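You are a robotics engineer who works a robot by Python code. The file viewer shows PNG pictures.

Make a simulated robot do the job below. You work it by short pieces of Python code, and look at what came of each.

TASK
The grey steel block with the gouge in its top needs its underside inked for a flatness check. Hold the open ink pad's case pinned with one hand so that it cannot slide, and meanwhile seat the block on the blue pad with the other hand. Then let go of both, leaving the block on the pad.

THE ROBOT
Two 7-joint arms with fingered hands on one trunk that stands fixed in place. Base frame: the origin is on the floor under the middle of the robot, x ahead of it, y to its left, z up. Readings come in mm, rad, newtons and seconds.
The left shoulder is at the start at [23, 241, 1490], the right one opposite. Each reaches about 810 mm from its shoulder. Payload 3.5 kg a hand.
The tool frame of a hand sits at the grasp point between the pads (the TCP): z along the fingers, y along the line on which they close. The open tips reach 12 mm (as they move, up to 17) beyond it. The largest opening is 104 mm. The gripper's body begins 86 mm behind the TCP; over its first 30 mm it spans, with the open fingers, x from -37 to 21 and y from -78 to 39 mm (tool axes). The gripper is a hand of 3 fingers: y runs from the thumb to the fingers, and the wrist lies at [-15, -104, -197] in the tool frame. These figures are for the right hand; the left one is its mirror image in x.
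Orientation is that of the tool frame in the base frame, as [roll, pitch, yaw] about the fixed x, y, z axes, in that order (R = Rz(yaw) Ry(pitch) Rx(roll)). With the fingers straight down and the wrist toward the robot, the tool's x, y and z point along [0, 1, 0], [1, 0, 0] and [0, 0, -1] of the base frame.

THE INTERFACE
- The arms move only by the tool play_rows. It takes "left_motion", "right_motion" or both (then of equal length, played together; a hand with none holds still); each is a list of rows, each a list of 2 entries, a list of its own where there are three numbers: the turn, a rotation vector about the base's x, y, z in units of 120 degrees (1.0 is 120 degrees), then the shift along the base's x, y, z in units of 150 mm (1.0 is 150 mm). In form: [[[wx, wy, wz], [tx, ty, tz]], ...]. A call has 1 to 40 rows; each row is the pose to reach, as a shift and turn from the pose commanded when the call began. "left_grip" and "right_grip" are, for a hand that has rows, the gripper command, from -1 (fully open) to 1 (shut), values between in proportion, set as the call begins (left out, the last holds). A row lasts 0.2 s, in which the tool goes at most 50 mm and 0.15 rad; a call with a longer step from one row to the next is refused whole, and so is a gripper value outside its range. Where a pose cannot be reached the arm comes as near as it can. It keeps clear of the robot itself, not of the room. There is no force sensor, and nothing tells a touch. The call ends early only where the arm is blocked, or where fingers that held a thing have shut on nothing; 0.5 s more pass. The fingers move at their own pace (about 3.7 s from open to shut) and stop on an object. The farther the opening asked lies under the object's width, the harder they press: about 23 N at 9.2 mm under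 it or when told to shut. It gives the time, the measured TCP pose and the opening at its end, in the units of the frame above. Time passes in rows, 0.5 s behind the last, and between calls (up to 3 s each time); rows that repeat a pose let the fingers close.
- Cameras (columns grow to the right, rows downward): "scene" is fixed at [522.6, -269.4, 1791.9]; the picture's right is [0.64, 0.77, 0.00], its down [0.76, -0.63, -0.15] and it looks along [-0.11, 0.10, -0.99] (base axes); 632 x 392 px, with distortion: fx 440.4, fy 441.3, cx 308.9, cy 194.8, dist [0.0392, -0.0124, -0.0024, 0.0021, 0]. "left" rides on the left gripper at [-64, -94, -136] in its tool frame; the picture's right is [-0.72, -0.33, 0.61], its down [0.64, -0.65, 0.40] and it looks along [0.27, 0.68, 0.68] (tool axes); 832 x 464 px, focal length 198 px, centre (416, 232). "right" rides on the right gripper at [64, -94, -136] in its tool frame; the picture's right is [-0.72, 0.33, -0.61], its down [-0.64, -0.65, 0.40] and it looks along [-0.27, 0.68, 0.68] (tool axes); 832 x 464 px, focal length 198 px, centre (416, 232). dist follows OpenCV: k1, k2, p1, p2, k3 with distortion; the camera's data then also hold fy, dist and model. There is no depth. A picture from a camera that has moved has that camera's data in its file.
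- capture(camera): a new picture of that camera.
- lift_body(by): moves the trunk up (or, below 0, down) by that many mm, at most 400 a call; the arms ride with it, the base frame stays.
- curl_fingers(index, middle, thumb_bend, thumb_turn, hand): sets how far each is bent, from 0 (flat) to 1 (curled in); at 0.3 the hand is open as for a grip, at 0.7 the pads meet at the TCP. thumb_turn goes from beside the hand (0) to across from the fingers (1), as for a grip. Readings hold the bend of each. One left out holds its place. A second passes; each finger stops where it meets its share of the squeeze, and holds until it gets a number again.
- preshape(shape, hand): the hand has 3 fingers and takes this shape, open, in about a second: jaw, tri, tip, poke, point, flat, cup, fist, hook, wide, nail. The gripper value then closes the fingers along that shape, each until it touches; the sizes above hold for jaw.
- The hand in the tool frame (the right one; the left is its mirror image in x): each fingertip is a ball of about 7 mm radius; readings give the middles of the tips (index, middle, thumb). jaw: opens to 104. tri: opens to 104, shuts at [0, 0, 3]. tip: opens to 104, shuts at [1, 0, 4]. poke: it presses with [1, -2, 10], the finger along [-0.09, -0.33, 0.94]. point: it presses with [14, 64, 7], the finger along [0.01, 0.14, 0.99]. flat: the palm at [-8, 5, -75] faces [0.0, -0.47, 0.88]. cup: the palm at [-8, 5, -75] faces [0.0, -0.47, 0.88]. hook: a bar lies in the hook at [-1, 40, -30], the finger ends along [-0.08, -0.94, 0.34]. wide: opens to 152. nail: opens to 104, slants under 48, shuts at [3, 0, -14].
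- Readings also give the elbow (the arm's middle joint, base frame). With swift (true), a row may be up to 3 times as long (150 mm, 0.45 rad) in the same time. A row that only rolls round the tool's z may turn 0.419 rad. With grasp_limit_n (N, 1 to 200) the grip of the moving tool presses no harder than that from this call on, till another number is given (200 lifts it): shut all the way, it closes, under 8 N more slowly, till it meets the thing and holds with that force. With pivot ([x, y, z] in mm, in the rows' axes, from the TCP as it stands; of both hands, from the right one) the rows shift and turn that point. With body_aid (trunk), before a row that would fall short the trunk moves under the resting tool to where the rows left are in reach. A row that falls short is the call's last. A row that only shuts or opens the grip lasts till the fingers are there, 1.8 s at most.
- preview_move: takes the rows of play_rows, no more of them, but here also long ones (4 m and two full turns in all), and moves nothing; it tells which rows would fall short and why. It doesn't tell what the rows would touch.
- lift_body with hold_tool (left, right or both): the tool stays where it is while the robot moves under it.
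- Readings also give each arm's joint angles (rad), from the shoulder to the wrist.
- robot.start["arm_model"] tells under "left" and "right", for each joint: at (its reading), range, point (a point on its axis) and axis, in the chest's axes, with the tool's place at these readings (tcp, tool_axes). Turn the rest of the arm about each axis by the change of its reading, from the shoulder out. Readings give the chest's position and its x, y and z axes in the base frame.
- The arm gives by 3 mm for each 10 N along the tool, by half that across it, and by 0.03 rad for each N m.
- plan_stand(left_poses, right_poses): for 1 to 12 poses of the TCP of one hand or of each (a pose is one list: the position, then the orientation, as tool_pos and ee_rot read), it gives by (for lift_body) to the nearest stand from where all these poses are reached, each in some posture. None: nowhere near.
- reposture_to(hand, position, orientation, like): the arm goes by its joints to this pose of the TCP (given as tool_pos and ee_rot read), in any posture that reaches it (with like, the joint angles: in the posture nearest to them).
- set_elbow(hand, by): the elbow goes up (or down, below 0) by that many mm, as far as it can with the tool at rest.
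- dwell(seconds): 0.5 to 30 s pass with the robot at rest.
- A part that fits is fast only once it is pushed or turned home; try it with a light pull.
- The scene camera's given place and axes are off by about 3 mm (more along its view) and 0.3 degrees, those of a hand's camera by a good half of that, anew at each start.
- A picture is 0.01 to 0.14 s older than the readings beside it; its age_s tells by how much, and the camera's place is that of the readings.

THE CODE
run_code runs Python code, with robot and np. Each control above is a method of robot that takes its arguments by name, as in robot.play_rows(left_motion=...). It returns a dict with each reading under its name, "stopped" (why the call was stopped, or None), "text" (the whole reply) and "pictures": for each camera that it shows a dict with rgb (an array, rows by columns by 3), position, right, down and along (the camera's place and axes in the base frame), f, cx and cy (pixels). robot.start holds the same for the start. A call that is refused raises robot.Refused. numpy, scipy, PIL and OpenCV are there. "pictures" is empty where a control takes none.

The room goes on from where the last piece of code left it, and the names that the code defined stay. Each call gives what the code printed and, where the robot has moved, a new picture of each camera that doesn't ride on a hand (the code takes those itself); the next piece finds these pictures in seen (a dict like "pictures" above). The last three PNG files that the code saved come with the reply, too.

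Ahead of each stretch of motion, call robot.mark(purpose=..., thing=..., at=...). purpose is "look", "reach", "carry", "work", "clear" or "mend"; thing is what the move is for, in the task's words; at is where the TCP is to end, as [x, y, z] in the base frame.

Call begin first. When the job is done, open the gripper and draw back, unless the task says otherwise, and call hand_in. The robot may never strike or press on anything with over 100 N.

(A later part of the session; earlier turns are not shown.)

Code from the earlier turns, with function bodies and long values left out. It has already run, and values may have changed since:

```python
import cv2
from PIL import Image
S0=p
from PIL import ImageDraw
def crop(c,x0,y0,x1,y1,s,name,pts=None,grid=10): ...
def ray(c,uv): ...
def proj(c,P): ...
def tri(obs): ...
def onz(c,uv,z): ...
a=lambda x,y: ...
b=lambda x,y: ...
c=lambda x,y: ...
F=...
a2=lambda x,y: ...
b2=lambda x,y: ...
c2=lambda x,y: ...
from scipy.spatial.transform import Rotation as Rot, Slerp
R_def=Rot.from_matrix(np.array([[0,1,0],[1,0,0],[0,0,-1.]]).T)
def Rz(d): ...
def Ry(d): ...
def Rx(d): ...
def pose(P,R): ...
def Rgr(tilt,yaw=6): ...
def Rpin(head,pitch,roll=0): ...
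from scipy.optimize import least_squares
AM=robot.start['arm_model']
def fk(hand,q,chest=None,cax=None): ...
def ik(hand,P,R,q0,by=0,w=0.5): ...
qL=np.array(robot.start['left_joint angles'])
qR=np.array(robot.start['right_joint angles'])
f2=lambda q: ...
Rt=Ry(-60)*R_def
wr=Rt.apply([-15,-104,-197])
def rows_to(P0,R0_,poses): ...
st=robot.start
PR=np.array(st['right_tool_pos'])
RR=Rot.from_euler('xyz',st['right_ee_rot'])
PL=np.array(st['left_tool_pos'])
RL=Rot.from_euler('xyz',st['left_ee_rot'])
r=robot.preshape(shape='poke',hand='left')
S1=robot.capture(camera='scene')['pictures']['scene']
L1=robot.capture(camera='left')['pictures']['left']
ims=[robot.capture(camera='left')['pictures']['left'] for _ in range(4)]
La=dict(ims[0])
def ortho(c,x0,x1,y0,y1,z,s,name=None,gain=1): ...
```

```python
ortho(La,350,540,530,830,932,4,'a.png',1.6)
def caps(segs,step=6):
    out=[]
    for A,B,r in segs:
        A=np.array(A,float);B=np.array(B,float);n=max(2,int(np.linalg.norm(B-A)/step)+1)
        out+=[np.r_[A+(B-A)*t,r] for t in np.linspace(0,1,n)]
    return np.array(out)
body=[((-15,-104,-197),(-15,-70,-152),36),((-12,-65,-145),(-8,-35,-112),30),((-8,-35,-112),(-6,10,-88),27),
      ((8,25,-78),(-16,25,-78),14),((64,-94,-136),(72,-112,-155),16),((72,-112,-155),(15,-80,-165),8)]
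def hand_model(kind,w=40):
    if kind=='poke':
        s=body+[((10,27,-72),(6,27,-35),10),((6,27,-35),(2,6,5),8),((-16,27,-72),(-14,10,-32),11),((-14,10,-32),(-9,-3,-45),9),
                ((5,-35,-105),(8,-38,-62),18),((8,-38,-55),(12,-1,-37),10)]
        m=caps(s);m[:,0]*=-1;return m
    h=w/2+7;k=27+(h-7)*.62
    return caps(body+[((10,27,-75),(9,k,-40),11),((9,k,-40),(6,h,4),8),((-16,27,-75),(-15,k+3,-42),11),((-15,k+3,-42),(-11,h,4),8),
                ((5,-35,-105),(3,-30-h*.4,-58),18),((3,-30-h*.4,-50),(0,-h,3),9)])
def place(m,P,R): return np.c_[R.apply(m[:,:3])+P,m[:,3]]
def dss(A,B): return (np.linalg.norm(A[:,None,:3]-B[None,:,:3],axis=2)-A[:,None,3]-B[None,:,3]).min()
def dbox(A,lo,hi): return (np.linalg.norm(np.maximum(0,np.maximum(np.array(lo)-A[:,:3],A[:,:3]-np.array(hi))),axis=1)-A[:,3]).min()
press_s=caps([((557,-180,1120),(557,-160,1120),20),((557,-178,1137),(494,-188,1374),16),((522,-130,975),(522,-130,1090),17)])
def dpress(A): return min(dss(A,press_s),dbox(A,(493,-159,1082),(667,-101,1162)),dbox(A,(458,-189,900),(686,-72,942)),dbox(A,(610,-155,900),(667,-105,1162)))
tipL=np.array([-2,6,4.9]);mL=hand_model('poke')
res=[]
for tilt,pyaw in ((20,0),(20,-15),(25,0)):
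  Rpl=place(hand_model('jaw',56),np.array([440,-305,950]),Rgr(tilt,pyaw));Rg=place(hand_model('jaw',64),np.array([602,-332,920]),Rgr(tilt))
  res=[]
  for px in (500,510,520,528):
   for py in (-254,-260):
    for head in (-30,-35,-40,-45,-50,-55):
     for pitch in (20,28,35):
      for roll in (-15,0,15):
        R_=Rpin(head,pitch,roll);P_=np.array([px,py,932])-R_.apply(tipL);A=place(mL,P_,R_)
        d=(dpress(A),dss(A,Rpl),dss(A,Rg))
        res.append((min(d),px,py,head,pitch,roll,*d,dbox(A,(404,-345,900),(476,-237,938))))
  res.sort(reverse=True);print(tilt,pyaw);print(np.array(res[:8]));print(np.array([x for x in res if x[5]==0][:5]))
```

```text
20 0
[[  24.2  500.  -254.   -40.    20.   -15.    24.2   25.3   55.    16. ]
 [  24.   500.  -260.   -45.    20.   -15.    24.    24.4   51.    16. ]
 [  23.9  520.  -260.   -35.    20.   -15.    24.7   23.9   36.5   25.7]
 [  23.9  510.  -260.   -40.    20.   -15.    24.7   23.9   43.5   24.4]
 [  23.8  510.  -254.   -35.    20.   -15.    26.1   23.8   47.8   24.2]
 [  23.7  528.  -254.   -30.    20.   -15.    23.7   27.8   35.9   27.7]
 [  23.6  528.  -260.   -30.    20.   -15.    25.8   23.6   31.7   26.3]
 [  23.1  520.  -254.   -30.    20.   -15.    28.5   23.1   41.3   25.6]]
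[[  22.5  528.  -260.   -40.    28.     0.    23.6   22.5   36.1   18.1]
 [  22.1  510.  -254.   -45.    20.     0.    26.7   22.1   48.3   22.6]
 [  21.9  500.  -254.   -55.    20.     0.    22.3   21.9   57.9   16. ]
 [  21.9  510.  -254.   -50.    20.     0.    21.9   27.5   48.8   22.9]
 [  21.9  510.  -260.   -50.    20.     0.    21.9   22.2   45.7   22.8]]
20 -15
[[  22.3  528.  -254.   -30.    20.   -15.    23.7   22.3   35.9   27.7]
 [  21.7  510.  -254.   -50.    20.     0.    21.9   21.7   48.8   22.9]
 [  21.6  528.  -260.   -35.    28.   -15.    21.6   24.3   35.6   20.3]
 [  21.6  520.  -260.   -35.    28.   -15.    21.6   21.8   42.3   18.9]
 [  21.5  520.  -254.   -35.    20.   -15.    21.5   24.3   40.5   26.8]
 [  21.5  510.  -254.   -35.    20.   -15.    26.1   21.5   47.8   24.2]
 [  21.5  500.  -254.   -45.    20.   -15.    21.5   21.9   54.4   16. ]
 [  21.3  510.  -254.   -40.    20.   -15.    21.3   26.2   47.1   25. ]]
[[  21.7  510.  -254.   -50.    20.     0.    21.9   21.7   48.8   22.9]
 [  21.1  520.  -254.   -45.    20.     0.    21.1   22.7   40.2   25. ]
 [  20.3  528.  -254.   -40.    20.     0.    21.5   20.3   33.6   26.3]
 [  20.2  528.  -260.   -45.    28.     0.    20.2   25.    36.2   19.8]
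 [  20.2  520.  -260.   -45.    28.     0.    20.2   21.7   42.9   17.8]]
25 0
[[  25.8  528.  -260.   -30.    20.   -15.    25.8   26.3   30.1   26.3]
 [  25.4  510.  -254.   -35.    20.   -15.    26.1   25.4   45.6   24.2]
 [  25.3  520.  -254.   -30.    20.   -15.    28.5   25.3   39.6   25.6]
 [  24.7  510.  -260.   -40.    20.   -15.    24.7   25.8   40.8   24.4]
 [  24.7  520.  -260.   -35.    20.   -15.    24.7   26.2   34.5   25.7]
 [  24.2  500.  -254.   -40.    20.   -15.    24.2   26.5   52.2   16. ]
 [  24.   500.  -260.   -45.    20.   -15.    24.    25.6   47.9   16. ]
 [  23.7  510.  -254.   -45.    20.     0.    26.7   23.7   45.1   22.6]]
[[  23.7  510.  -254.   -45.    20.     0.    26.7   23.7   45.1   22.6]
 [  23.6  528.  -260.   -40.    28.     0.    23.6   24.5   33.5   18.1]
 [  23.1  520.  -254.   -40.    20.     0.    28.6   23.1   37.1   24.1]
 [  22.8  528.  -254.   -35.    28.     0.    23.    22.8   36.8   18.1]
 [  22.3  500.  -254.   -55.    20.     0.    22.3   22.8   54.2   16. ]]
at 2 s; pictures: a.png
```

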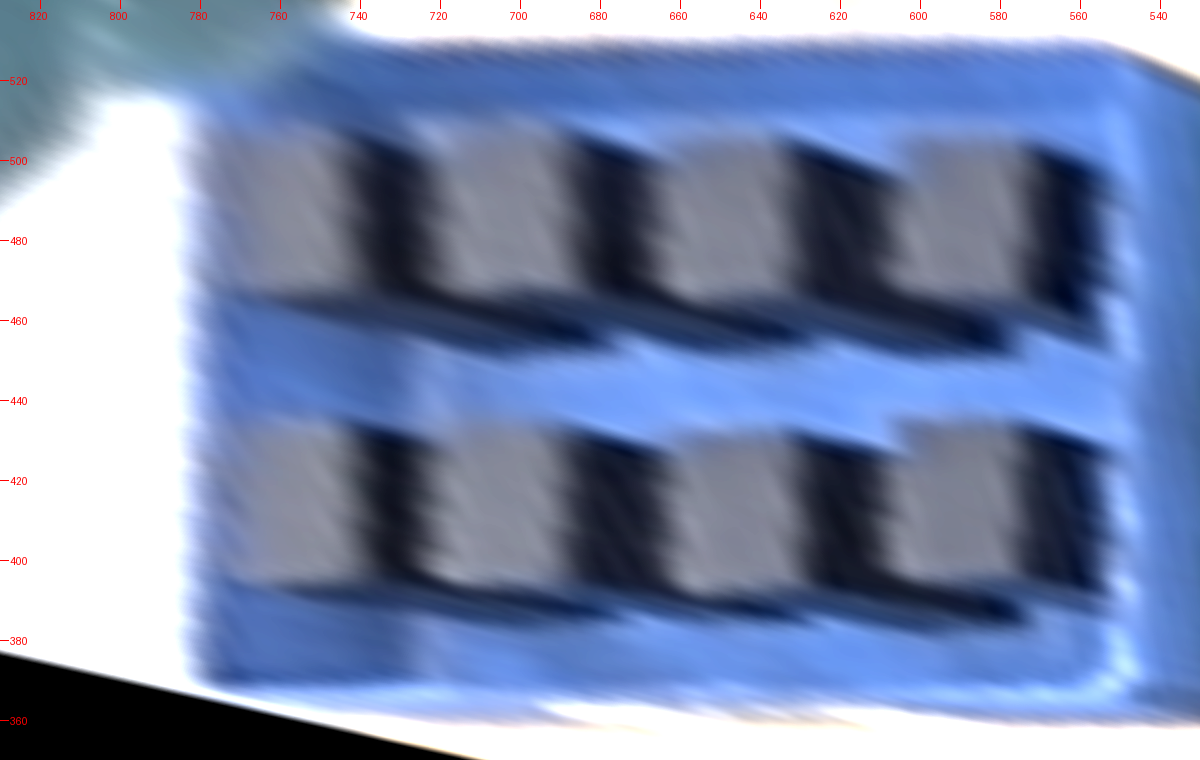

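```python
from scipy.interpolate import CubicSpline
def ease(n,ramp=.25):
    t=(np.arange(n)+.5)/n;v=np.minimum(1,np.minimum(t,1-t)/ramp);return np.cumsum(v)/v.sum()
def bez(pts,s):
    pts=[np.array(p_,float) for p_ in pts]
    while len(pts)>1: pts=[pts[i]*(1-s)+pts[i+1]*s for i in range(len(pts)-1)]
    return pts[0]
def path(pts,Ra,Rb,n,ramp=.25,rend=1.):
    ss=np.linspace(0,1,200);B=np.array([bez(pts,s) for s in ss]);l=np.r_[0,np.cumsum(np.linalg.norm(np.diff(B,axis=0),axis=1))]+ss*1e-6
    w=(Rb*Ra.inv()).as_rotvec()
    return [(bez(pts,np.interp(s*l[-1],l,ss)),Rot.from_rotvec(w*min(1,s/rend))*Ra) for s in ease(n,ramp)]
cmd={'left':(PL.copy(),R_def),'right':(PR.copy(),R_def)}
def args(left=None,right=None):
    k={}
    if left: k['left_motion']=rows_to(*cmd['left'],left)
    if right: k['right_motion']=rows_to(*cmd['right'],right)
    return k
def play(left=None,right=None,**kw):
    r=robot.play_rows(**args(left,right),**kw)
    if left: cmd['left']=left[-1]
    if right: cmd['right']=right[-1]
    print(r['stopped']);print(r['text']);return r
RP=Rpin(-45,22);RG=Rgr(24,5.5)
n=16
pl=path([PL,(430,-190,1060)],R_def,RP,n);pr=path([PR,(520,-365,1060)],R_def,RG,n)
print(robot.preview_move(**args(pl,pr))['text'])
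mR=hand_model('jaw',104)
print([ (round(dpress(place(mL,*A))),round(dss(place(mL,*A),place(mR,*B))),round(dpress(place(mR,*B)))) for A,B in zip(pl,pr)])
print(max((pr[i+1][1]*pr[i][1].inv()).magnitude() for i in range(n-1)))
for hand,pp,q in (('left',pl,qL),('right',pr,qR)):
    for P_,R_ in pp: q,e,pts=ik(hand,P_,R_,q)
    print(hand,f2(q),round(e,1),pts[3])
    for by in range(-30,-331,-30): 
        q,e,pts=ik(hand,P_,R_,q,by)
    print(hand,f2(q),round(e,1),pts[3])
```

```text
every row is in reach
left fingertips at the last pose, as now bent (base frame): [[433.0, -196.0, 1057.0], [421.0, -169.0, 1099.0], [412.0, -188.0, 1093.0]]
right fingertips at the last pose, as now bent (base frame): [[511.0, -307.0, 1054.0], [527.0, -305.0, 1060.0], [527.0, -423.0, 1058.0]]
[(118, 193, 264), (114, 193, 257), (109, 193, 245), (103, 196, 229), (96, 202, 213), (90, 211, 198), (83, 192, 184), (77, 174, 170), (71, 158, 156), (65, 142, 144), (59, 127, 132), (54, 115, 119), (49, 106, 110), (46, 102, 105), (44, 100, 102), (44, 99, 102)]
0.14217825125562666
left [ 0.76 -0.05 -1.49  1.21 -0.08 -0.6   1.03] 0.0 [ 228.9  196.7 1273. ]
left [ 1.33 -0.04 -1.19  1.71  0.6  -1.27  0.83] 0.0 [ 315.9  200.3 1097.7]
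right [-1.15  2.54 -0.    1.53  0.94  0.53 -0.05] 86.8 [ 262.1 -410.1 1563.7]
right [-0.7   2.57 -0.02  1.23  0.37  1.15  0.76] 0.0 [ 207.5 -405.2 1334.1]
at 2 s; pictures: scene
```

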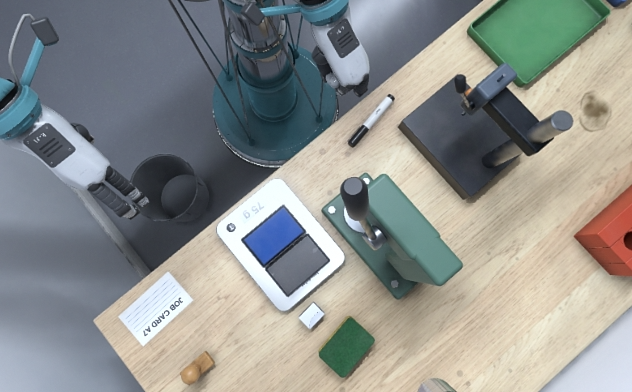

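```python
robot.mark(purpose='reach',thing="the ink pad's case (left hand) and the grey steel block (right hand)",at=[430,-190,1060])
r=play(pl,pr,right_grip=-0.25)
def snap():
    return [robot.capture(camera=k)['pictures'][k] for k in ('scene','left','right')]
def both(Lc,Rc,name='h.png'): Image.fromarray(np.vstack([Lc['rgb'],Rc['rgb']])).resize((1456,1624),Image.BICUBIC).save(name)
S2,L2,R2=snap();both(L2,R2)
```

```text
None
t: 6.3
left_tool_pos: [429.5, -189.4, 1059.6]
left_ee_rot: [2.76, 0.001, 0.783]
left_gripper_width: 0.1
left_shape: poke
left_bend: [0.71, 0.93, 1.0, 1.0]
left_fingertips: [[-2.2, 0.2, 1.9], [8.6, -3.7, -47.4], [-6.0, -4.0, -41.5]]
left_joint angles: [0.756, -0.049, -1.491, 1.21, -0.082, -0.602, 1.025]
left_elbow: [228.1, 194.8, 1268.2]
right_tool_pos: [520.2, -365.6, 1058.7]
right_ee_rot: [3.141, 0.415, -3.052]
right_gripper_width: 66.1
right_shape: jaw
right_bend: [0.45, 0.45, 0.45, 0.99]
right_fingertips: [[6.8, 39.9, 3.9], [-12.3, 40.7, 4.3], [0.5, -38.9, 2.7]]
right_joint angles: [0.744, 0.696, -0.658, 0.792, 1.721, -1.213, -2.161]
right_elbow: [202.4, -422.2, 1324.5]
left joints allow a turn about the tool's z of: [1.222, -0.349]
right joints allow a turn about the tool's z of: [1.047, -1.396]
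trunk travel left (down, up): [-584.0, 170.0]
chest position: [2.1, 0.1, 1490.3]
chest axes: [[1.0, 0.0, -0.0071], [0.0, 1.0, -0.0001], [0.0071, 0.0001, 1.0]]
at 6 s; pictures: scene, h.png
```

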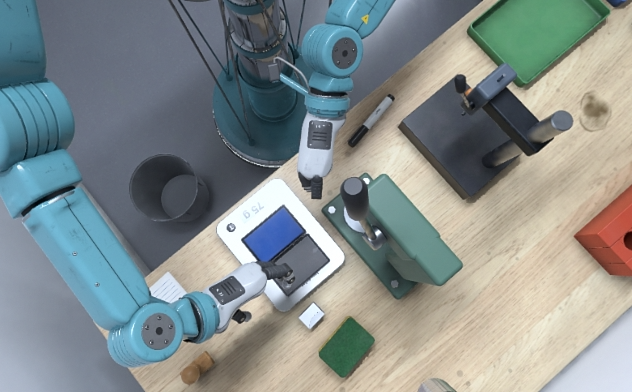

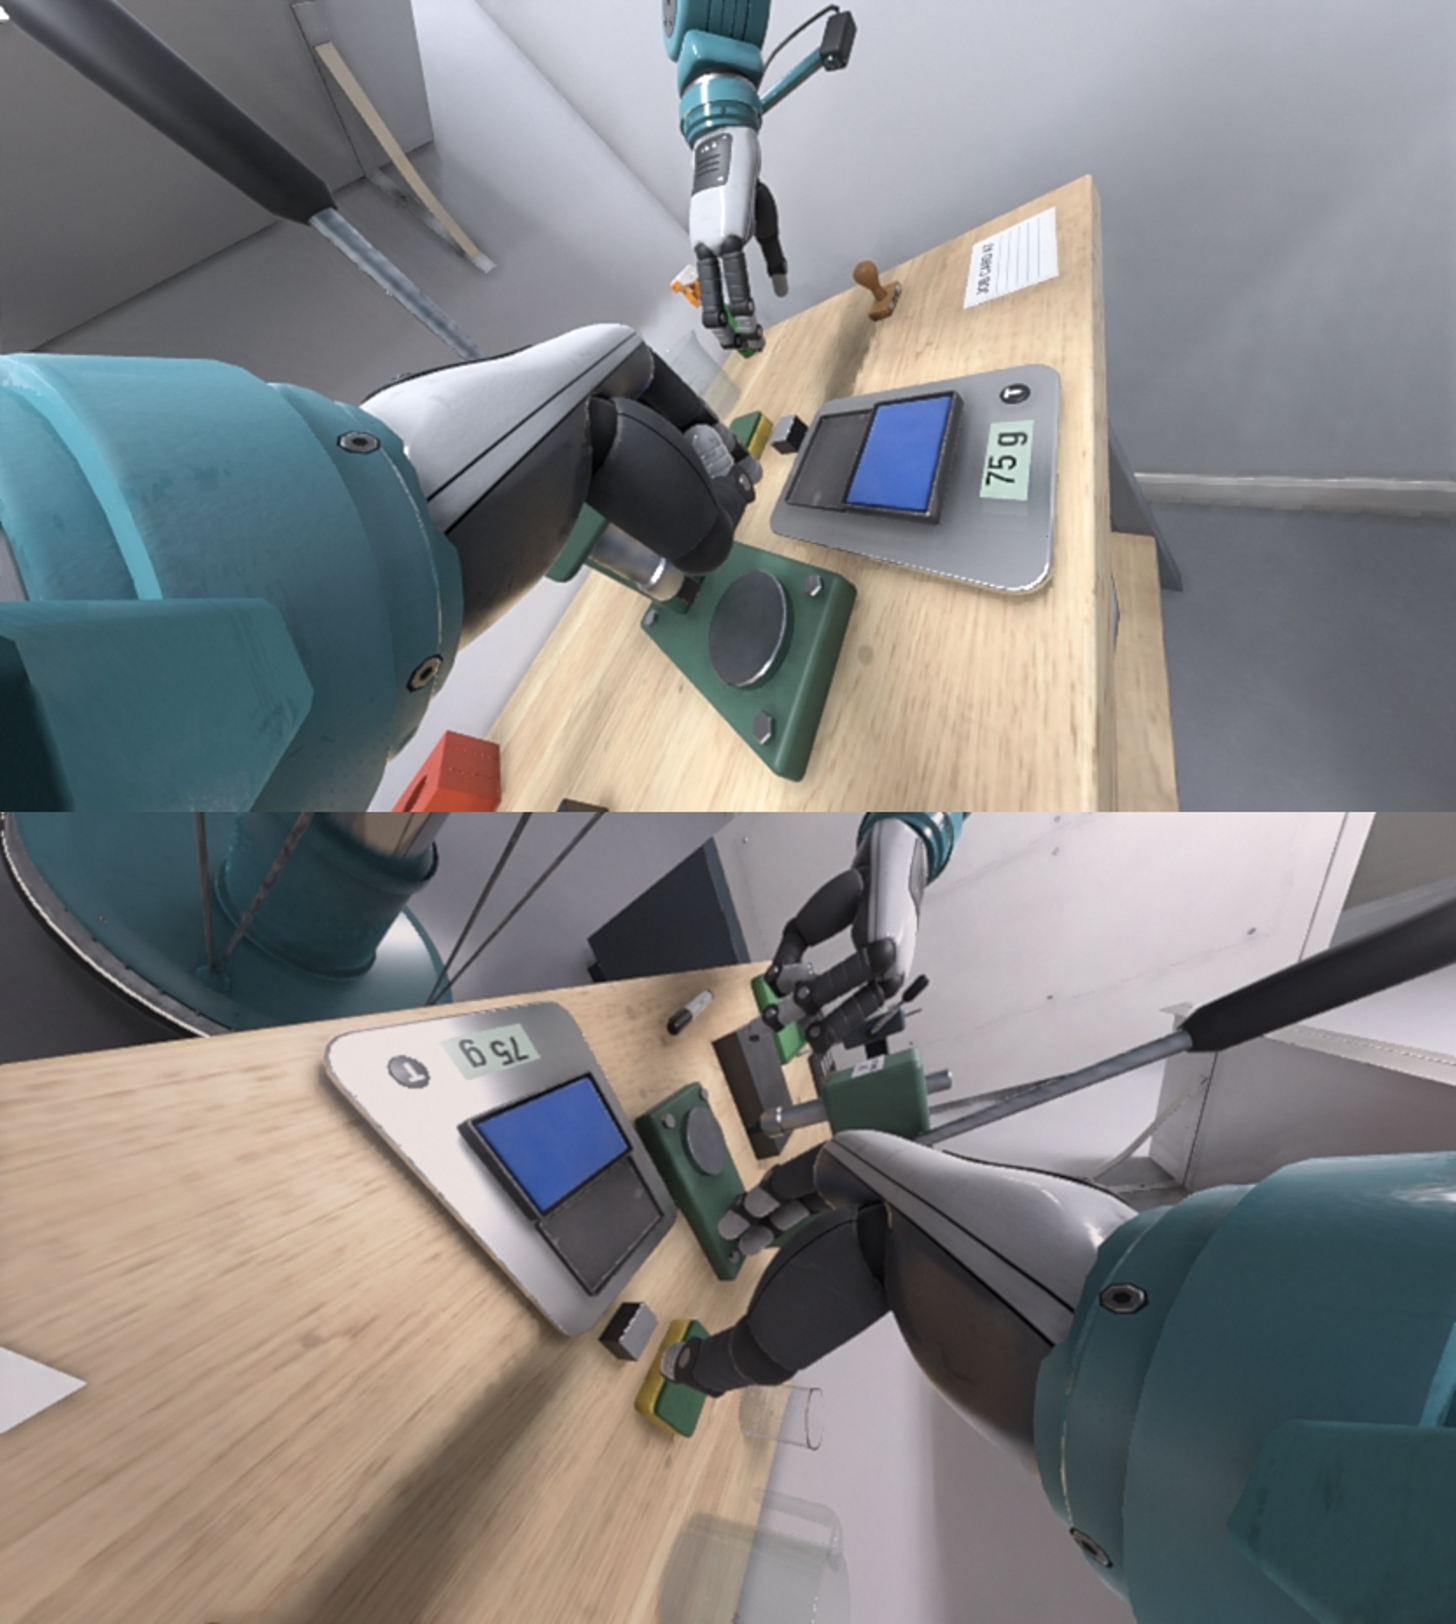

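```python
qL=np.array(r['left_joint angles']);qR=np.array(r['right_joint angles'])
def avg(cam,n=4):
    ims=[robot.capture(camera=cam)['pictures'][cam] for _ in range(n)]
    o=dict(ims[0]);o['rgb']=np.mean([i['rgb'] for i in ims],0).astype(np.uint8);return o
L2=avg('left');R2=avg('right')
crop(R2,330,268,390,324,20,'a.png',grid=5);crop(L2,425,210,560,310,11,'b.png');crop(R2,250,140,390,285,9,'c.png')
tipL=np.array([-2.2,.2,1.9])
for BY in (-270,-300,-330):
  for hand,q,goals in (('left',qL,[((510,-255,932),RP)]),('right',qR,[((602,-332,980),RG),((602,-332,920),RG),((520,-370,985),RG),((440,-305,950),Rgr(24,0)),((430,-340,1060),Rgr(24,0))])):
    P_,R_=cmd[hand]
    for by in np.linspace(0,BY,10): q,e,pts=ik(hand,P_,R_,q,by)
    print(BY,hand,f2(q),round(e,1),pts[3])
    for G,RGo in goals:
        for P2,R2_ in path([P_,G],R_,RGo,6): q,e,pts=ik(hand,P2,R2_,q,BY)
        P_,R_=P2,R2_
        print('   ',G,f2(q),round(e,1),pts[3],pts[5])
```

```text
-270 left [ 1.22 -0.01 -1.27  1.72  0.48 -1.19  0.86] 0.0 [ 306.7  208.4 1121.2]
    (510, -255, 932) [ 1.11 -0.3  -1.39  0.93  0.42 -0.64  0.72] 0.0 [ 274.3  125.4 1097.7] [ 400.  -123.6 1075.8]
-270 right [ 1.08  0.94 -0.62  1.27  1.75 -1.56 -1.58] 0.0 [ 201.3 -474.4 1149.7]
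    (602, -332, 980) [ 1.21  0.61 -0.73  0.71  1.61 -1.46 -1.88] 0.0 [ 270.4 -397.5 1146.2] [ 545.9 -442.4 1166.3]
    (602, -332, 920) [ 1.15  0.55 -0.73  0.57  1.61 -1.38 -2.02] 0.0 [ 273.4 -382.5 1128.2] [ 545.9 -442.4 1106.3]
    (520, -370, 985) [ 0.92  0.94 -0.62  1.24  1.75 -1.43 -1.71] 0.0 [ 188.5 -473.8 1122. ] [ 463.9 -480.4 1171.3]
    (440, -305, 950) [ 0.57  1.16 -0.59  1.83  1.71 -1.06 -1.34] 0.0 [ 113.4 -511.3 1119.6] [ 373.6 -409.5 1136.4]
    (430, -340, 1060) [ 0.75  1.27 -0.48  1.83  1.88 -1.29 -1.29] 0.0 [ 109.  -524.9 1162.3] [ 363.6 -444.5 1246.4]
-300 left [ 1.27 -0.03 -1.23  1.72  0.54 -1.23  0.84] 0.0 [ 311.6  204.3 1108.4]
    (510, -255, 932) [ 1.15 -0.28 -1.36  1.    0.46 -0.71  0.7 ] 0.0 [ 281.2  129.7 1078.8] [ 400.  -123.6 1075.8]
-300 right [ 1.16  0.93 -0.62  1.25  1.75 -1.61 -1.55] 0.0 [ 208.3 -472.4 1132.5]
    (602, -332, 980) [ 1.25  0.62 -0.73  0.74  1.61 -1.5  -1.83] 0.0 [ 271.8 -400.5 1128.4] [ 545.9 -442.4 1166.3]
    (602, -332, 920) [ 1.17  0.59 -0.73  0.66  1.61 -1.42 -1.94] 0.0 [ 270.7 -391.7 1105.8] [ 545.9 -442.4 1106.3]
    (520, -370, 985) [ 0.98  0.95 -0.62  1.26  1.75 -1.48 -1.66] 0.0 [ 192.5 -475.4 1103.2] [ 463.9 -480.4 1171.3]
    (440, -305, 950) [ 0.63  1.18 -0.58  1.86  1.73 -1.11 -1.3 ] 0.0 [ 116.5 -513.9 1100. ] [ 373.6 -409.5 1136.4]
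    (430, -340, 1060) [ 0.84  1.25 -0.48  1.82  1.89 -1.37 -1.24] 0.0 [ 118.  -523.1 1137.6] [ 363.6 -444.5 1246.4]
-330 left [ 1.33 -0.05 -1.18  1.71  0.6  -1.27  0.83] 0.0 [ 315.5  199.7 1096.3]
    (510, -255, 932) [ 1.19 -0.27 -1.32  1.04  0.5  -0.78  0.68] 0.0 [ 287.1  132.  1061. ] [ 400.  -123.6 1075.8]
-330 right [ 1.24  0.91 -0.62  1.23  1.75 -1.67 -1.51] 0.0 [ 216.1 -469.  1116.4]
    (602, -332, 980) [ 1.31  0.62 -0.73  0.74  1.6  -1.54 -1.79] 0.0 [ 274.4 -401.3 1112.4] [ 545.9 -442.4 1166.3]
    (602, -332, 920) [ 1.21  0.61 -0.73  0.71  1.61 -1.46 -1.88] 0.0 [ 270.4 -397.4 1086.1] [ 545.9 -442.4 1106.3]
    (520, -370, 985) [ 1.05  0.95 -0.62  1.26  1.75 -1.54 -1.62] 0.0 [ 197.8 -475.5 1084.8] [ 463.9 -480.4 1171.3]
    (440, -305, 950) [ 0.7   1.19 -0.57  1.87  1.75 -1.17 -1.25] 0.0 [ 120.9 -515.2 1079.1] [ 373.6 -409.5 1136.4]
    (430, -340, 1060) [ 0.95  1.23 -0.49  1.79  1.89 -1.45 -1.2 ] 0.0 [ 129.3 -520.  1113.2] [ 363.6 -444.5 1246.4]
at 6 s; pictures: a.png, b.png, c.png
```

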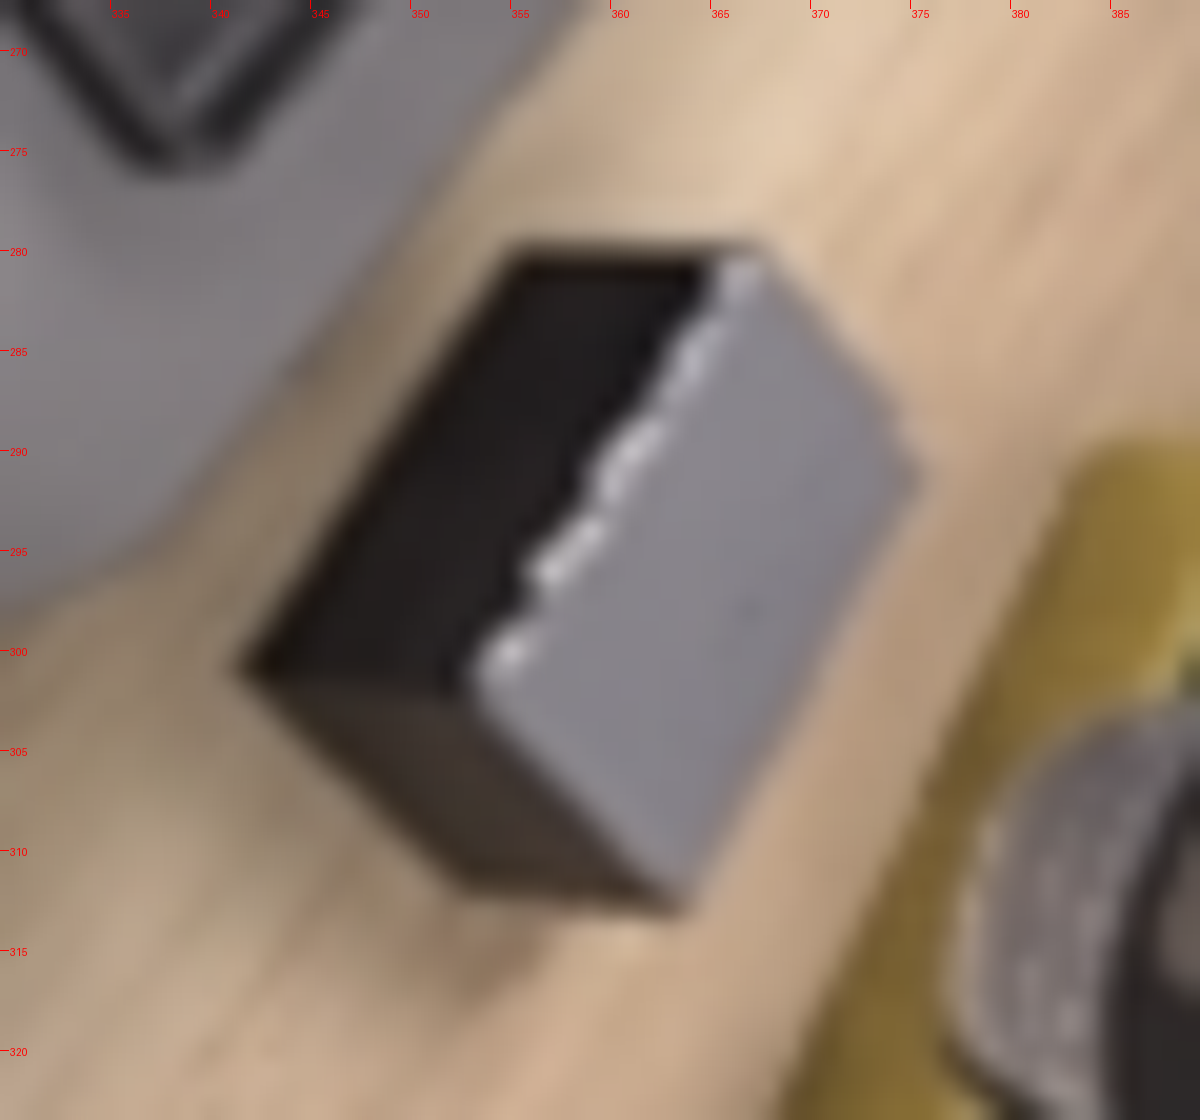

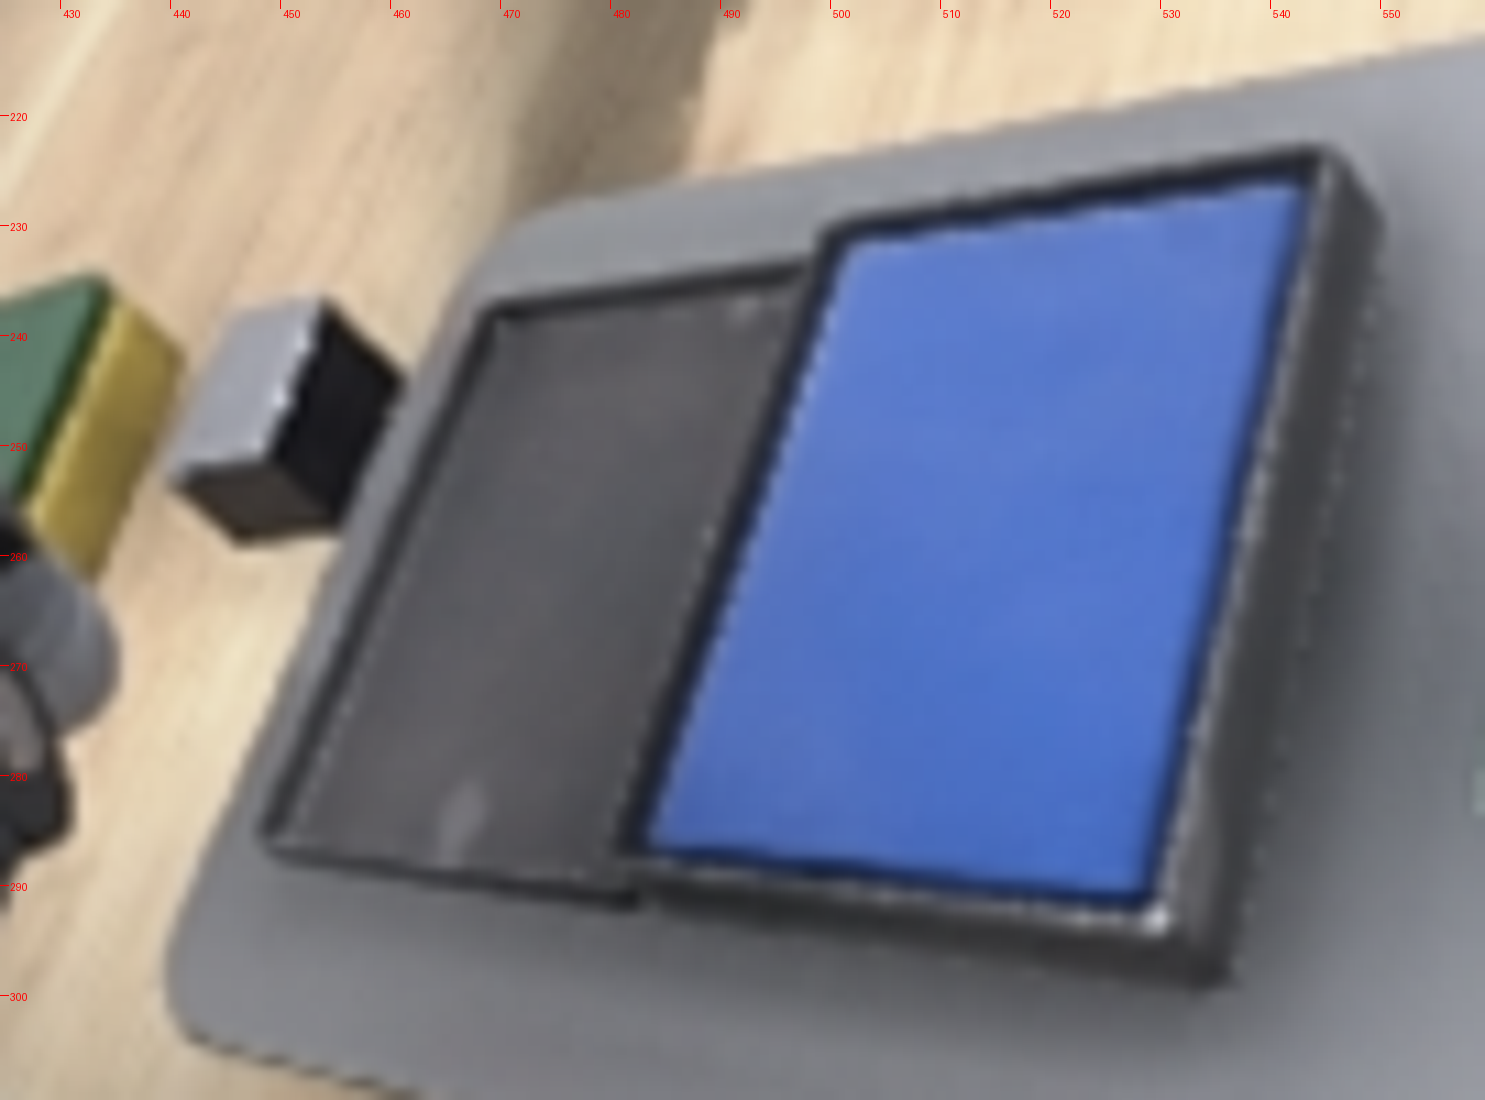

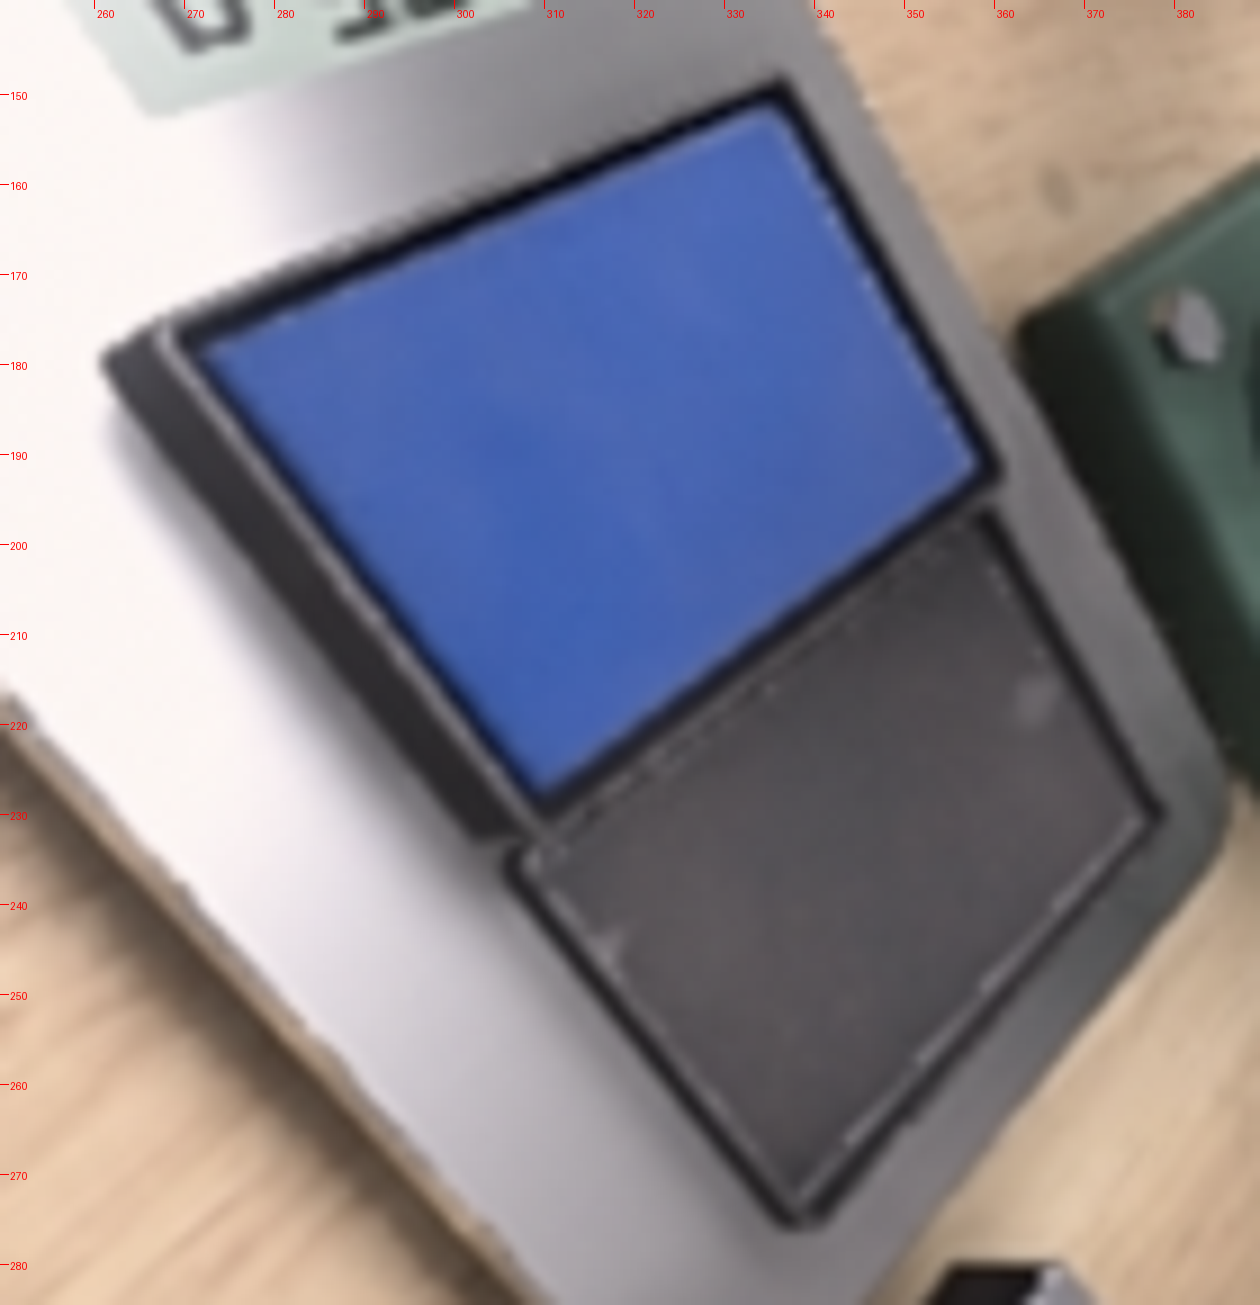

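```python
ra=lambda x,y:(R2,(330+x/20-.5,268+y/20-.5))
lb=lambda x,y:(L2,(425+x/11-.5,210+y/11-.5))
rc=lambda x,y:(R2,(250+x/9-.5,140+y/9-.5))
G={'blk near-left':[ra(745,245),lb(270,463)],'blk near-right':[ra(470,692),lb(325,297)],'blk far-right':[ra(690,915),lb(242,305)],'blk far-left':[ra(928,475),lb(168,478)],
'stain':[lb(461,820),rc(1035,703)],'lid far-left':[lb(256,845),rc(1168,815)],'lid far-right':[lb(484,306),rc(812,1234)],
'case near-left':[lb(1165,930),rc(784,72)],'case near-right':[lb(1332,143),rc(155,322)],'case far-left':[lb(612,862),rc(1008,475)]}
for k,o in G.items():
    P,e=tri(o);print(k,P,np.array(e).ravel(),tri(o+F[k])[0])
for k,o in {'blk nr bottom':[ra(228,668),lb(408,380),a(404,238)],'pad near-left':[rc(768,112),c(587,292)],'pad near-right':[lb(1300,182),c(265,559),a(956,385)],
 'pad far-right':[lb(838,243),a(702,303),c(431,764)],'pad far-left':[rc(978,462),b(596,428),c(752,491)],'case nr bottom':[lb(1386,215),rc(98,360)]}.items():
    P,e=tri(o);print(k,P,np.array(e).ravel())
r=robot.lift_body(by=-300,hold_tool='both');print(r['stopped'],r['text'])
```

```text
blk near-left [ 587.1 -315.2  927.3] [-0.1 -0.  -0.1 -0. ] [ 586.3 -314.7  928.7]
blk near-right [ 590.5 -354.   928.6] [0.6 0.2 0.4 0. ] [ 590.5 -353.4  929.2]
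blk far-right [ 614.8 -354.   930.8] [-0.7 -0.2 -0.5 -0.1] [ 617.5 -352.1  929.5]
blk far-left [ 615.5 -313.5  927.1] [-0.2 -0.  -0.1 -0. ] [ 616.1 -312.3  926.8]
stain [ 513.3 -249.3  923.7] [0.3 0.  0.2 0.1] [ 513.  -248.   924.5]
lid far-left [ 546.3 -238.9  928.6] [0.2 0.1 0.2 0.1] [ 546.4 -238.4  929.4]
lid far-right [ 547.7 -346.3  928.2] [0.3 0.  0.4 0.1] [ 547.3 -345.5  928.8]
case near-left [ 405.8 -239.6  936.4] [0.4 0.  0.2 0.2] [ 405.4 -238.7  936.2]
case near-right [ 405.7 -345.7  937.2] [ 0.9 -0.3  1.1  0.7] [ 405.9 -344.8  937.2]
case far-left [ 474.7 -239.8  936.1] [0.1 0.  0.  0. ] [ 474.5 -238.9  936.3]
blk nr bottom [ 590.8 -354.   902.4] [ 0.5  0.2  0.1 -0.2  0.1  0.4]
pad near-left [ 408.1 -239.9  929.5] [-0.4 -0.9  0.3  0.5]
pad near-right [ 409.1 -340.2  937.1] [ 0.5 -0.3  0.6  0.1  0.5 -0.2]
pad far-right [ 471.6 -341.   936.1] [ 0.8  0.2 -0.9 -0.5 -0.1 -0.1]
pad far-left [ 471.4 -241.5  934.7] [ 1.   0.2 -0.8  0.3 -0.5  0.7]
case nr bottom [ 405.9 -346.   922.5] [ 0.6 -0.2  0.7  0.5]
None t: 11.5
left_tool_pos: [427.9, -190.8, 1059.7]
left_ee_rot: [2.76, 0.001, 0.783]
left_gripper_width: 0.1
left_shape: poke
left_bend: [0.71, 0.93, 1.0, 1.0]
left_fingertips: [[-2.2, 0.2, 1.9], [8.6, -3.7, -47.4], [-6.0, -4.0, -41.5]]
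left_joint angles: [1.325, -0.072, -1.206, 1.878, 0.452, -1.403, 0.88]
left_elbow: [352.1, 188.6, 1084.2]
right_tool_pos: [520.9, -365.0, 1059.5]
right_ee_rot: [3.141, 0.417, -3.052]
right_gripper_width: 66.1
right_shape: jaw
right_bend: [0.45, 0.45, 0.45, 0.99]
right_fingertips: [[6.8, 39.9, 3.9], [-12.3, 40.7, 4.3], [0.5, -38.9, 2.7]]
right_joint angles: [1.136, 1.079, -0.525, 1.508, 1.836, -1.569, -1.445]
right_elbow: [214.6, -497.3, 1123.8]
trunk travel left (down, up): [-284.0, 470.0]
chest position: [50.1, -0.3, 1190.7]
chest axes: [[0.9902, 0.0, -0.1399], [0.0, 1.0, 0.0], [0.1399, 0.0, 0.9902]]
at 11 s; pictures: scene
```

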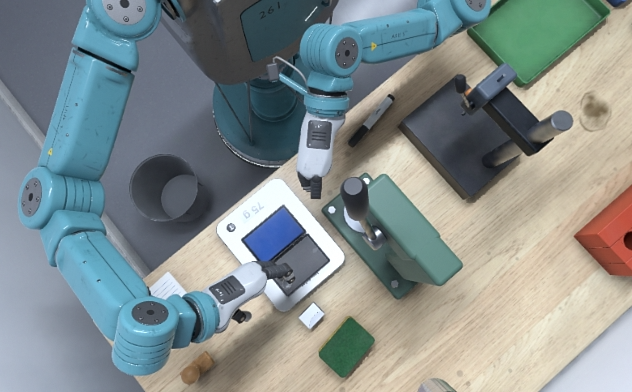

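```python
CH=np.array(r['chest position']);CA=r['chest axes']
def ik2(hand,P,R,q0,w=.5):
    lo,hi=np.array(AM[hand]['range']).T;q0=np.clip(q0,lo+1e-3,hi-1e-3)
    def f(q):
        p_,r_,_=fk(hand,q,CH,CA);return np.r_[p_-P,200*(r_*R.inv()).as_rotvec(),w*(q-q0)]
    s=least_squares(f,q0,bounds=(lo,hi));return s.x,np.linalg.norm(s.fun[:6]),fk(hand,s.x,CH,CA)[2]
qL=np.array(r['left_joint angles']);qR=np.array(r['right_joint angles'])
cmd['left']=(np.array(r['left_tool_pos']),RP);cmd['right']=(np.array(r['right_tool_pos']),RG)
for z in (1000,1100,1200): print('gauge knob',onz(S0,(460,77),z))
PIN=np.array([511,-257,924+7.])-RP.apply(tipL);print(PIN)
BLK=np.array([602.5,-333.3,928.5])
print(RG.apply([[6.8,27,3.9],[-12.3,27,4.3],[.5,-27,2.7]]))
n=10
pl=path([cmd['left'][0],(495,-250,1030),PIN+[0,0,14]],RP,RP,n);pr=path([cmd['right'][0],(595,-336,1040),(600,-333.5,962)],RG,RG,n)
print(robot.preview_move(**args(pl,pr))['text'])
mR=hand_model('jaw',66)
print([ (round(dpress(place(mL,*A))),round(dss(place(mL,*A),place(mR,*B))),round(dpress(place(mR,*B)))) for A,B in zip(pl,pr)])
for hand,pp,q in (('left',pl,qL),('right',pr,qR)):
    for P_,R_ in pp: 
        q,e,pts=ik2(hand,P_,R_,q)
        print(hand,f2(q),round(e,1),pts[3],pts[5],round(dpress(np.array([[*pts[5],50]]))))
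```

```text
gauge knob [ 441.4  167.3 1000. ]
gauge knob [ 451.7  112.1 1100. ]
gauge knob [ 461.9   57.  1200. ]
[ 511.9 -254.8  932.7]
[[ -7.2  26.4  -6.3]
 [ 10.3  28.1   1.1]
 [  3.2 -26.8  -2.7]]
every row is in reach
left fingertips at the last pose, as now bent (base frame): [[513.0, -257.0, 944.0], [504.0, -233.0, 988.0], [496.0, -246.0, 983.0]]
right fingertips at the last pose, as now bent (base frame): [[592.0, -294.0, 956.0], [608.0, -292.0, 963.0], [605.0, -373.0, 959.0]]
[(44, 107, 110), (39, 97, 104), (34, 82, 97), (31, 69, 93), (29, 59, 93), (25, 52, 97), (21, 46, 106), (22, 41, 102), (24, 39, 99), (24, 38, 98)]
left [ 1.32 -0.08 -1.21  1.86  0.45 -1.39  0.88] 0.0 [ 350.4  190.3 1084.8] [ 320.9  -62.1 1202.1] 131
left [ 1.32 -0.09 -1.21  1.8   0.44 -1.35  0.86] 0.0 [ 349.5  185.4 1084.9] [ 330.   -70.  1197.4] 120
left [ 1.32 -0.12 -1.23  1.71  0.44 -1.29  0.84] 0.0 [ 347.6  177.4 1084.4] [ 344.7  -82.6 1188.1] 102
left [ 1.32 -0.15 -1.24  1.62  0.43 -1.22  0.82] 0.0 [ 345.2  169.5 1083. ] [ 358.5  -94.  1176.3] 85
left [ 1.3  -0.17 -1.25  1.53  0.41 -1.15  0.8 ] 0.0 [ 342.2  162.1 1080.4] [ 371.1 -104.  1162.1] 72
left [ 1.29 -0.19 -1.27  1.45  0.4  -1.09  0.79] 0.0 [ 338.6  155.6 1076.5] [ 382.1 -112.1 1145.6] 61
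left [ 1.27 -0.21 -1.29  1.37  0.38 -1.02  0.78] 0.0 [ 334.7  150.3 1071.2] [ 391.  -118.1 1127. ] 52
left [ 1.24 -0.22 -1.31  1.31  0.36 -0.96  0.78] 0.0 [ 330.4  146.4 1064.8] [ 397.9 -121.9 1107.1] 45
left [ 1.23 -0.23 -1.32  1.28  0.35 -0.92  0.78] 0.0 [ 327.7  144.7 1060.5] [ 401.  -123.2 1094.6] 42
left [ 1.22 -0.23 -1.32  1.27  0.34 -0.91  0.78] 0.0 [ 326.7  144.3 1059. ] [ 401.9 -123.4 1090.5] 41
right [ 1.14  1.07 -0.53  1.49  1.83 -1.57 -1.45] 0.0 [ 217.1 -497.6 1123.4] [ 468.2 -474.1 1244.9] 230
right [ 1.17  1.03 -0.55  1.46  1.8  -1.57 -1.46] 0.0 [ 226.1 -491.8 1121.7] [ 478.  -470.3 1241.7] 225
right [ 1.19  0.98 -0.57  1.4   1.77 -1.57 -1.48] 0.0 [ 239.5 -482.2 1119.1] [ 493.8 -464.  1234.6] 218
right [ 1.21  0.93 -0.6   1.34  1.74 -1.56 -1.51] 0.0 [ 250.9 -473.  1116.3] [ 508.4 -458.3 1224.9] 211
right [ 1.22  0.89 -0.62  1.28  1.71 -1.54 -1.54] 0.0 [ 259.8 -464.6 1112.7] [ 521.  -453.3 1212.5] 206
right [ 1.21  0.86 -0.63  1.24  1.69 -1.52 -1.57] 0.0 [ 266.  -457.6 1108.1] [ 531.  -449.3 1197.6] 203
right [ 1.2   0.83 -0.64  1.2   1.67 -1.5  -1.61] 0.0 [ 269.4 -452.2 1102.5] [ 538.1 -446.4 1180.8] 200
right [ 1.18  0.81 -0.65  1.17  1.67 -1.47 -1.64] 0.0 [ 270.6 -448.4 1096.1] [ 542.3 -444.7 1163. ] 199
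right [ 1.16  0.81 -0.65  1.16  1.66 -1.45 -1.66] 0.0 [ 270.3 -446.8 1091.9] [ 543.7 -444.1 1152. ] 196
right [ 1.16  0.81 -0.65  1.16  1.66 -1.45 -1.66] 0.0 [ 270.1 -446.3 1090.5] [ 543.9 -443.9 1148.3] 196
at 11 s; pictures: scene
```

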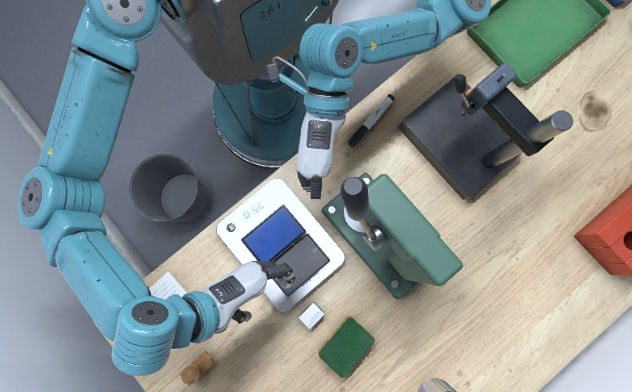

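```python
RG0=RG;RG=Rgr(15,5.0)
pl=path([cmd['left'][0],(490,-254,1025),PIN+[0,0,12]],RP,RP,n);pr=path([cmd['right'][0],(597,-336,1040),(601,-333.5,960)],RG0,RG,n)
pv=robot.preview_move(**args(pl,pr))['text'];print(pv)
print([ (round(dpress(place(mL,*A))),round(dss(place(mL,*A),place(mR,*B)))) for A,B in zip(pl,pr)])
if pv.startswith('every'):
    robot.mark(purpose='reach',thing="the ink pad's case (left hand) and the grey steel block (right hand)",at=[float(x) for x in PIN])
    r=play(pl,pr)
    S3=robot.capture(camera='scene')['pictures']['scene'];L3=avg('left');R3=avg('right');both(L3,R3)
    crop(S3,210,90,410,360,5,'c.png')
```

```text
every row is in reach
left fingertips at the last pose, as now bent (base frame): [[513.0, -257.0, 942.0], [504.0, -233.0, 986.0], [496.0, -246.0, 981.0]]
right fingertips at the last pose, as now bent (base frame): [[593.0, -294.0, 955.0], [609.0, -292.0, 959.0], [605.0, -373.0, 957.0]]
[(44, 107), (40, 97), (36, 83), (34, 72), (32, 64), (28, 57), (24, 52), (24, 48), (25, 45), (25, 45)]
None
t: 13.8
left_tool_pos: [513.9, -253.8, 943.8]
left_ee_rot: [2.76, 0.001, 0.783]
left_gripper_width: 0.1
left_shape: poke
left_bend: [0.71, 0.93, 1.0, 1.0]
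left_fingertips: [[-2.2, 0.2, 1.9], [8.6, -3.7, -47.4], [-6.0, -4.0, -41.5]]
left_joint angles: [1.419, -0.204, -1.571, 1.258, 0.454, -0.82, 1.031]
left_elbow: [346.7, 150.6, 1107.8]
right_tool_pos: [600.1, -331.6, 960.7]
right_ee_rot: [3.14, 0.265, -3.052]
right_gripper_width: 66.1
right_shape: jaw
right_bend: [0.45, 0.45, 0.45, 0.99]
right_fingertips: [[6.8, 39.9, 3.9], [-12.3, 40.7, 4.3], [0.5, -38.9, 2.7]]
right_joint angles: [1.278, 0.707, -0.709, 0.944, 1.623, -1.585, -1.646]
right_elbow: [297.7, -422.0, 1108.0]
left joints allow a turn about the tool's z of: [0.524, -0.698]
right joints allow a turn about the tool's z of: [4.712, -0.524]
trunk travel left (down, up): [-284.0, 470.0]
chest position: [50.2, -0.3, 1190.9]
chest axes: [[0.9902, 0.0, -0.1398], [0.0, 1.0, 0.0], [0.1398, 0.0, 0.9902]]
at 14 s; pictures: scene, h.png, c.png
```

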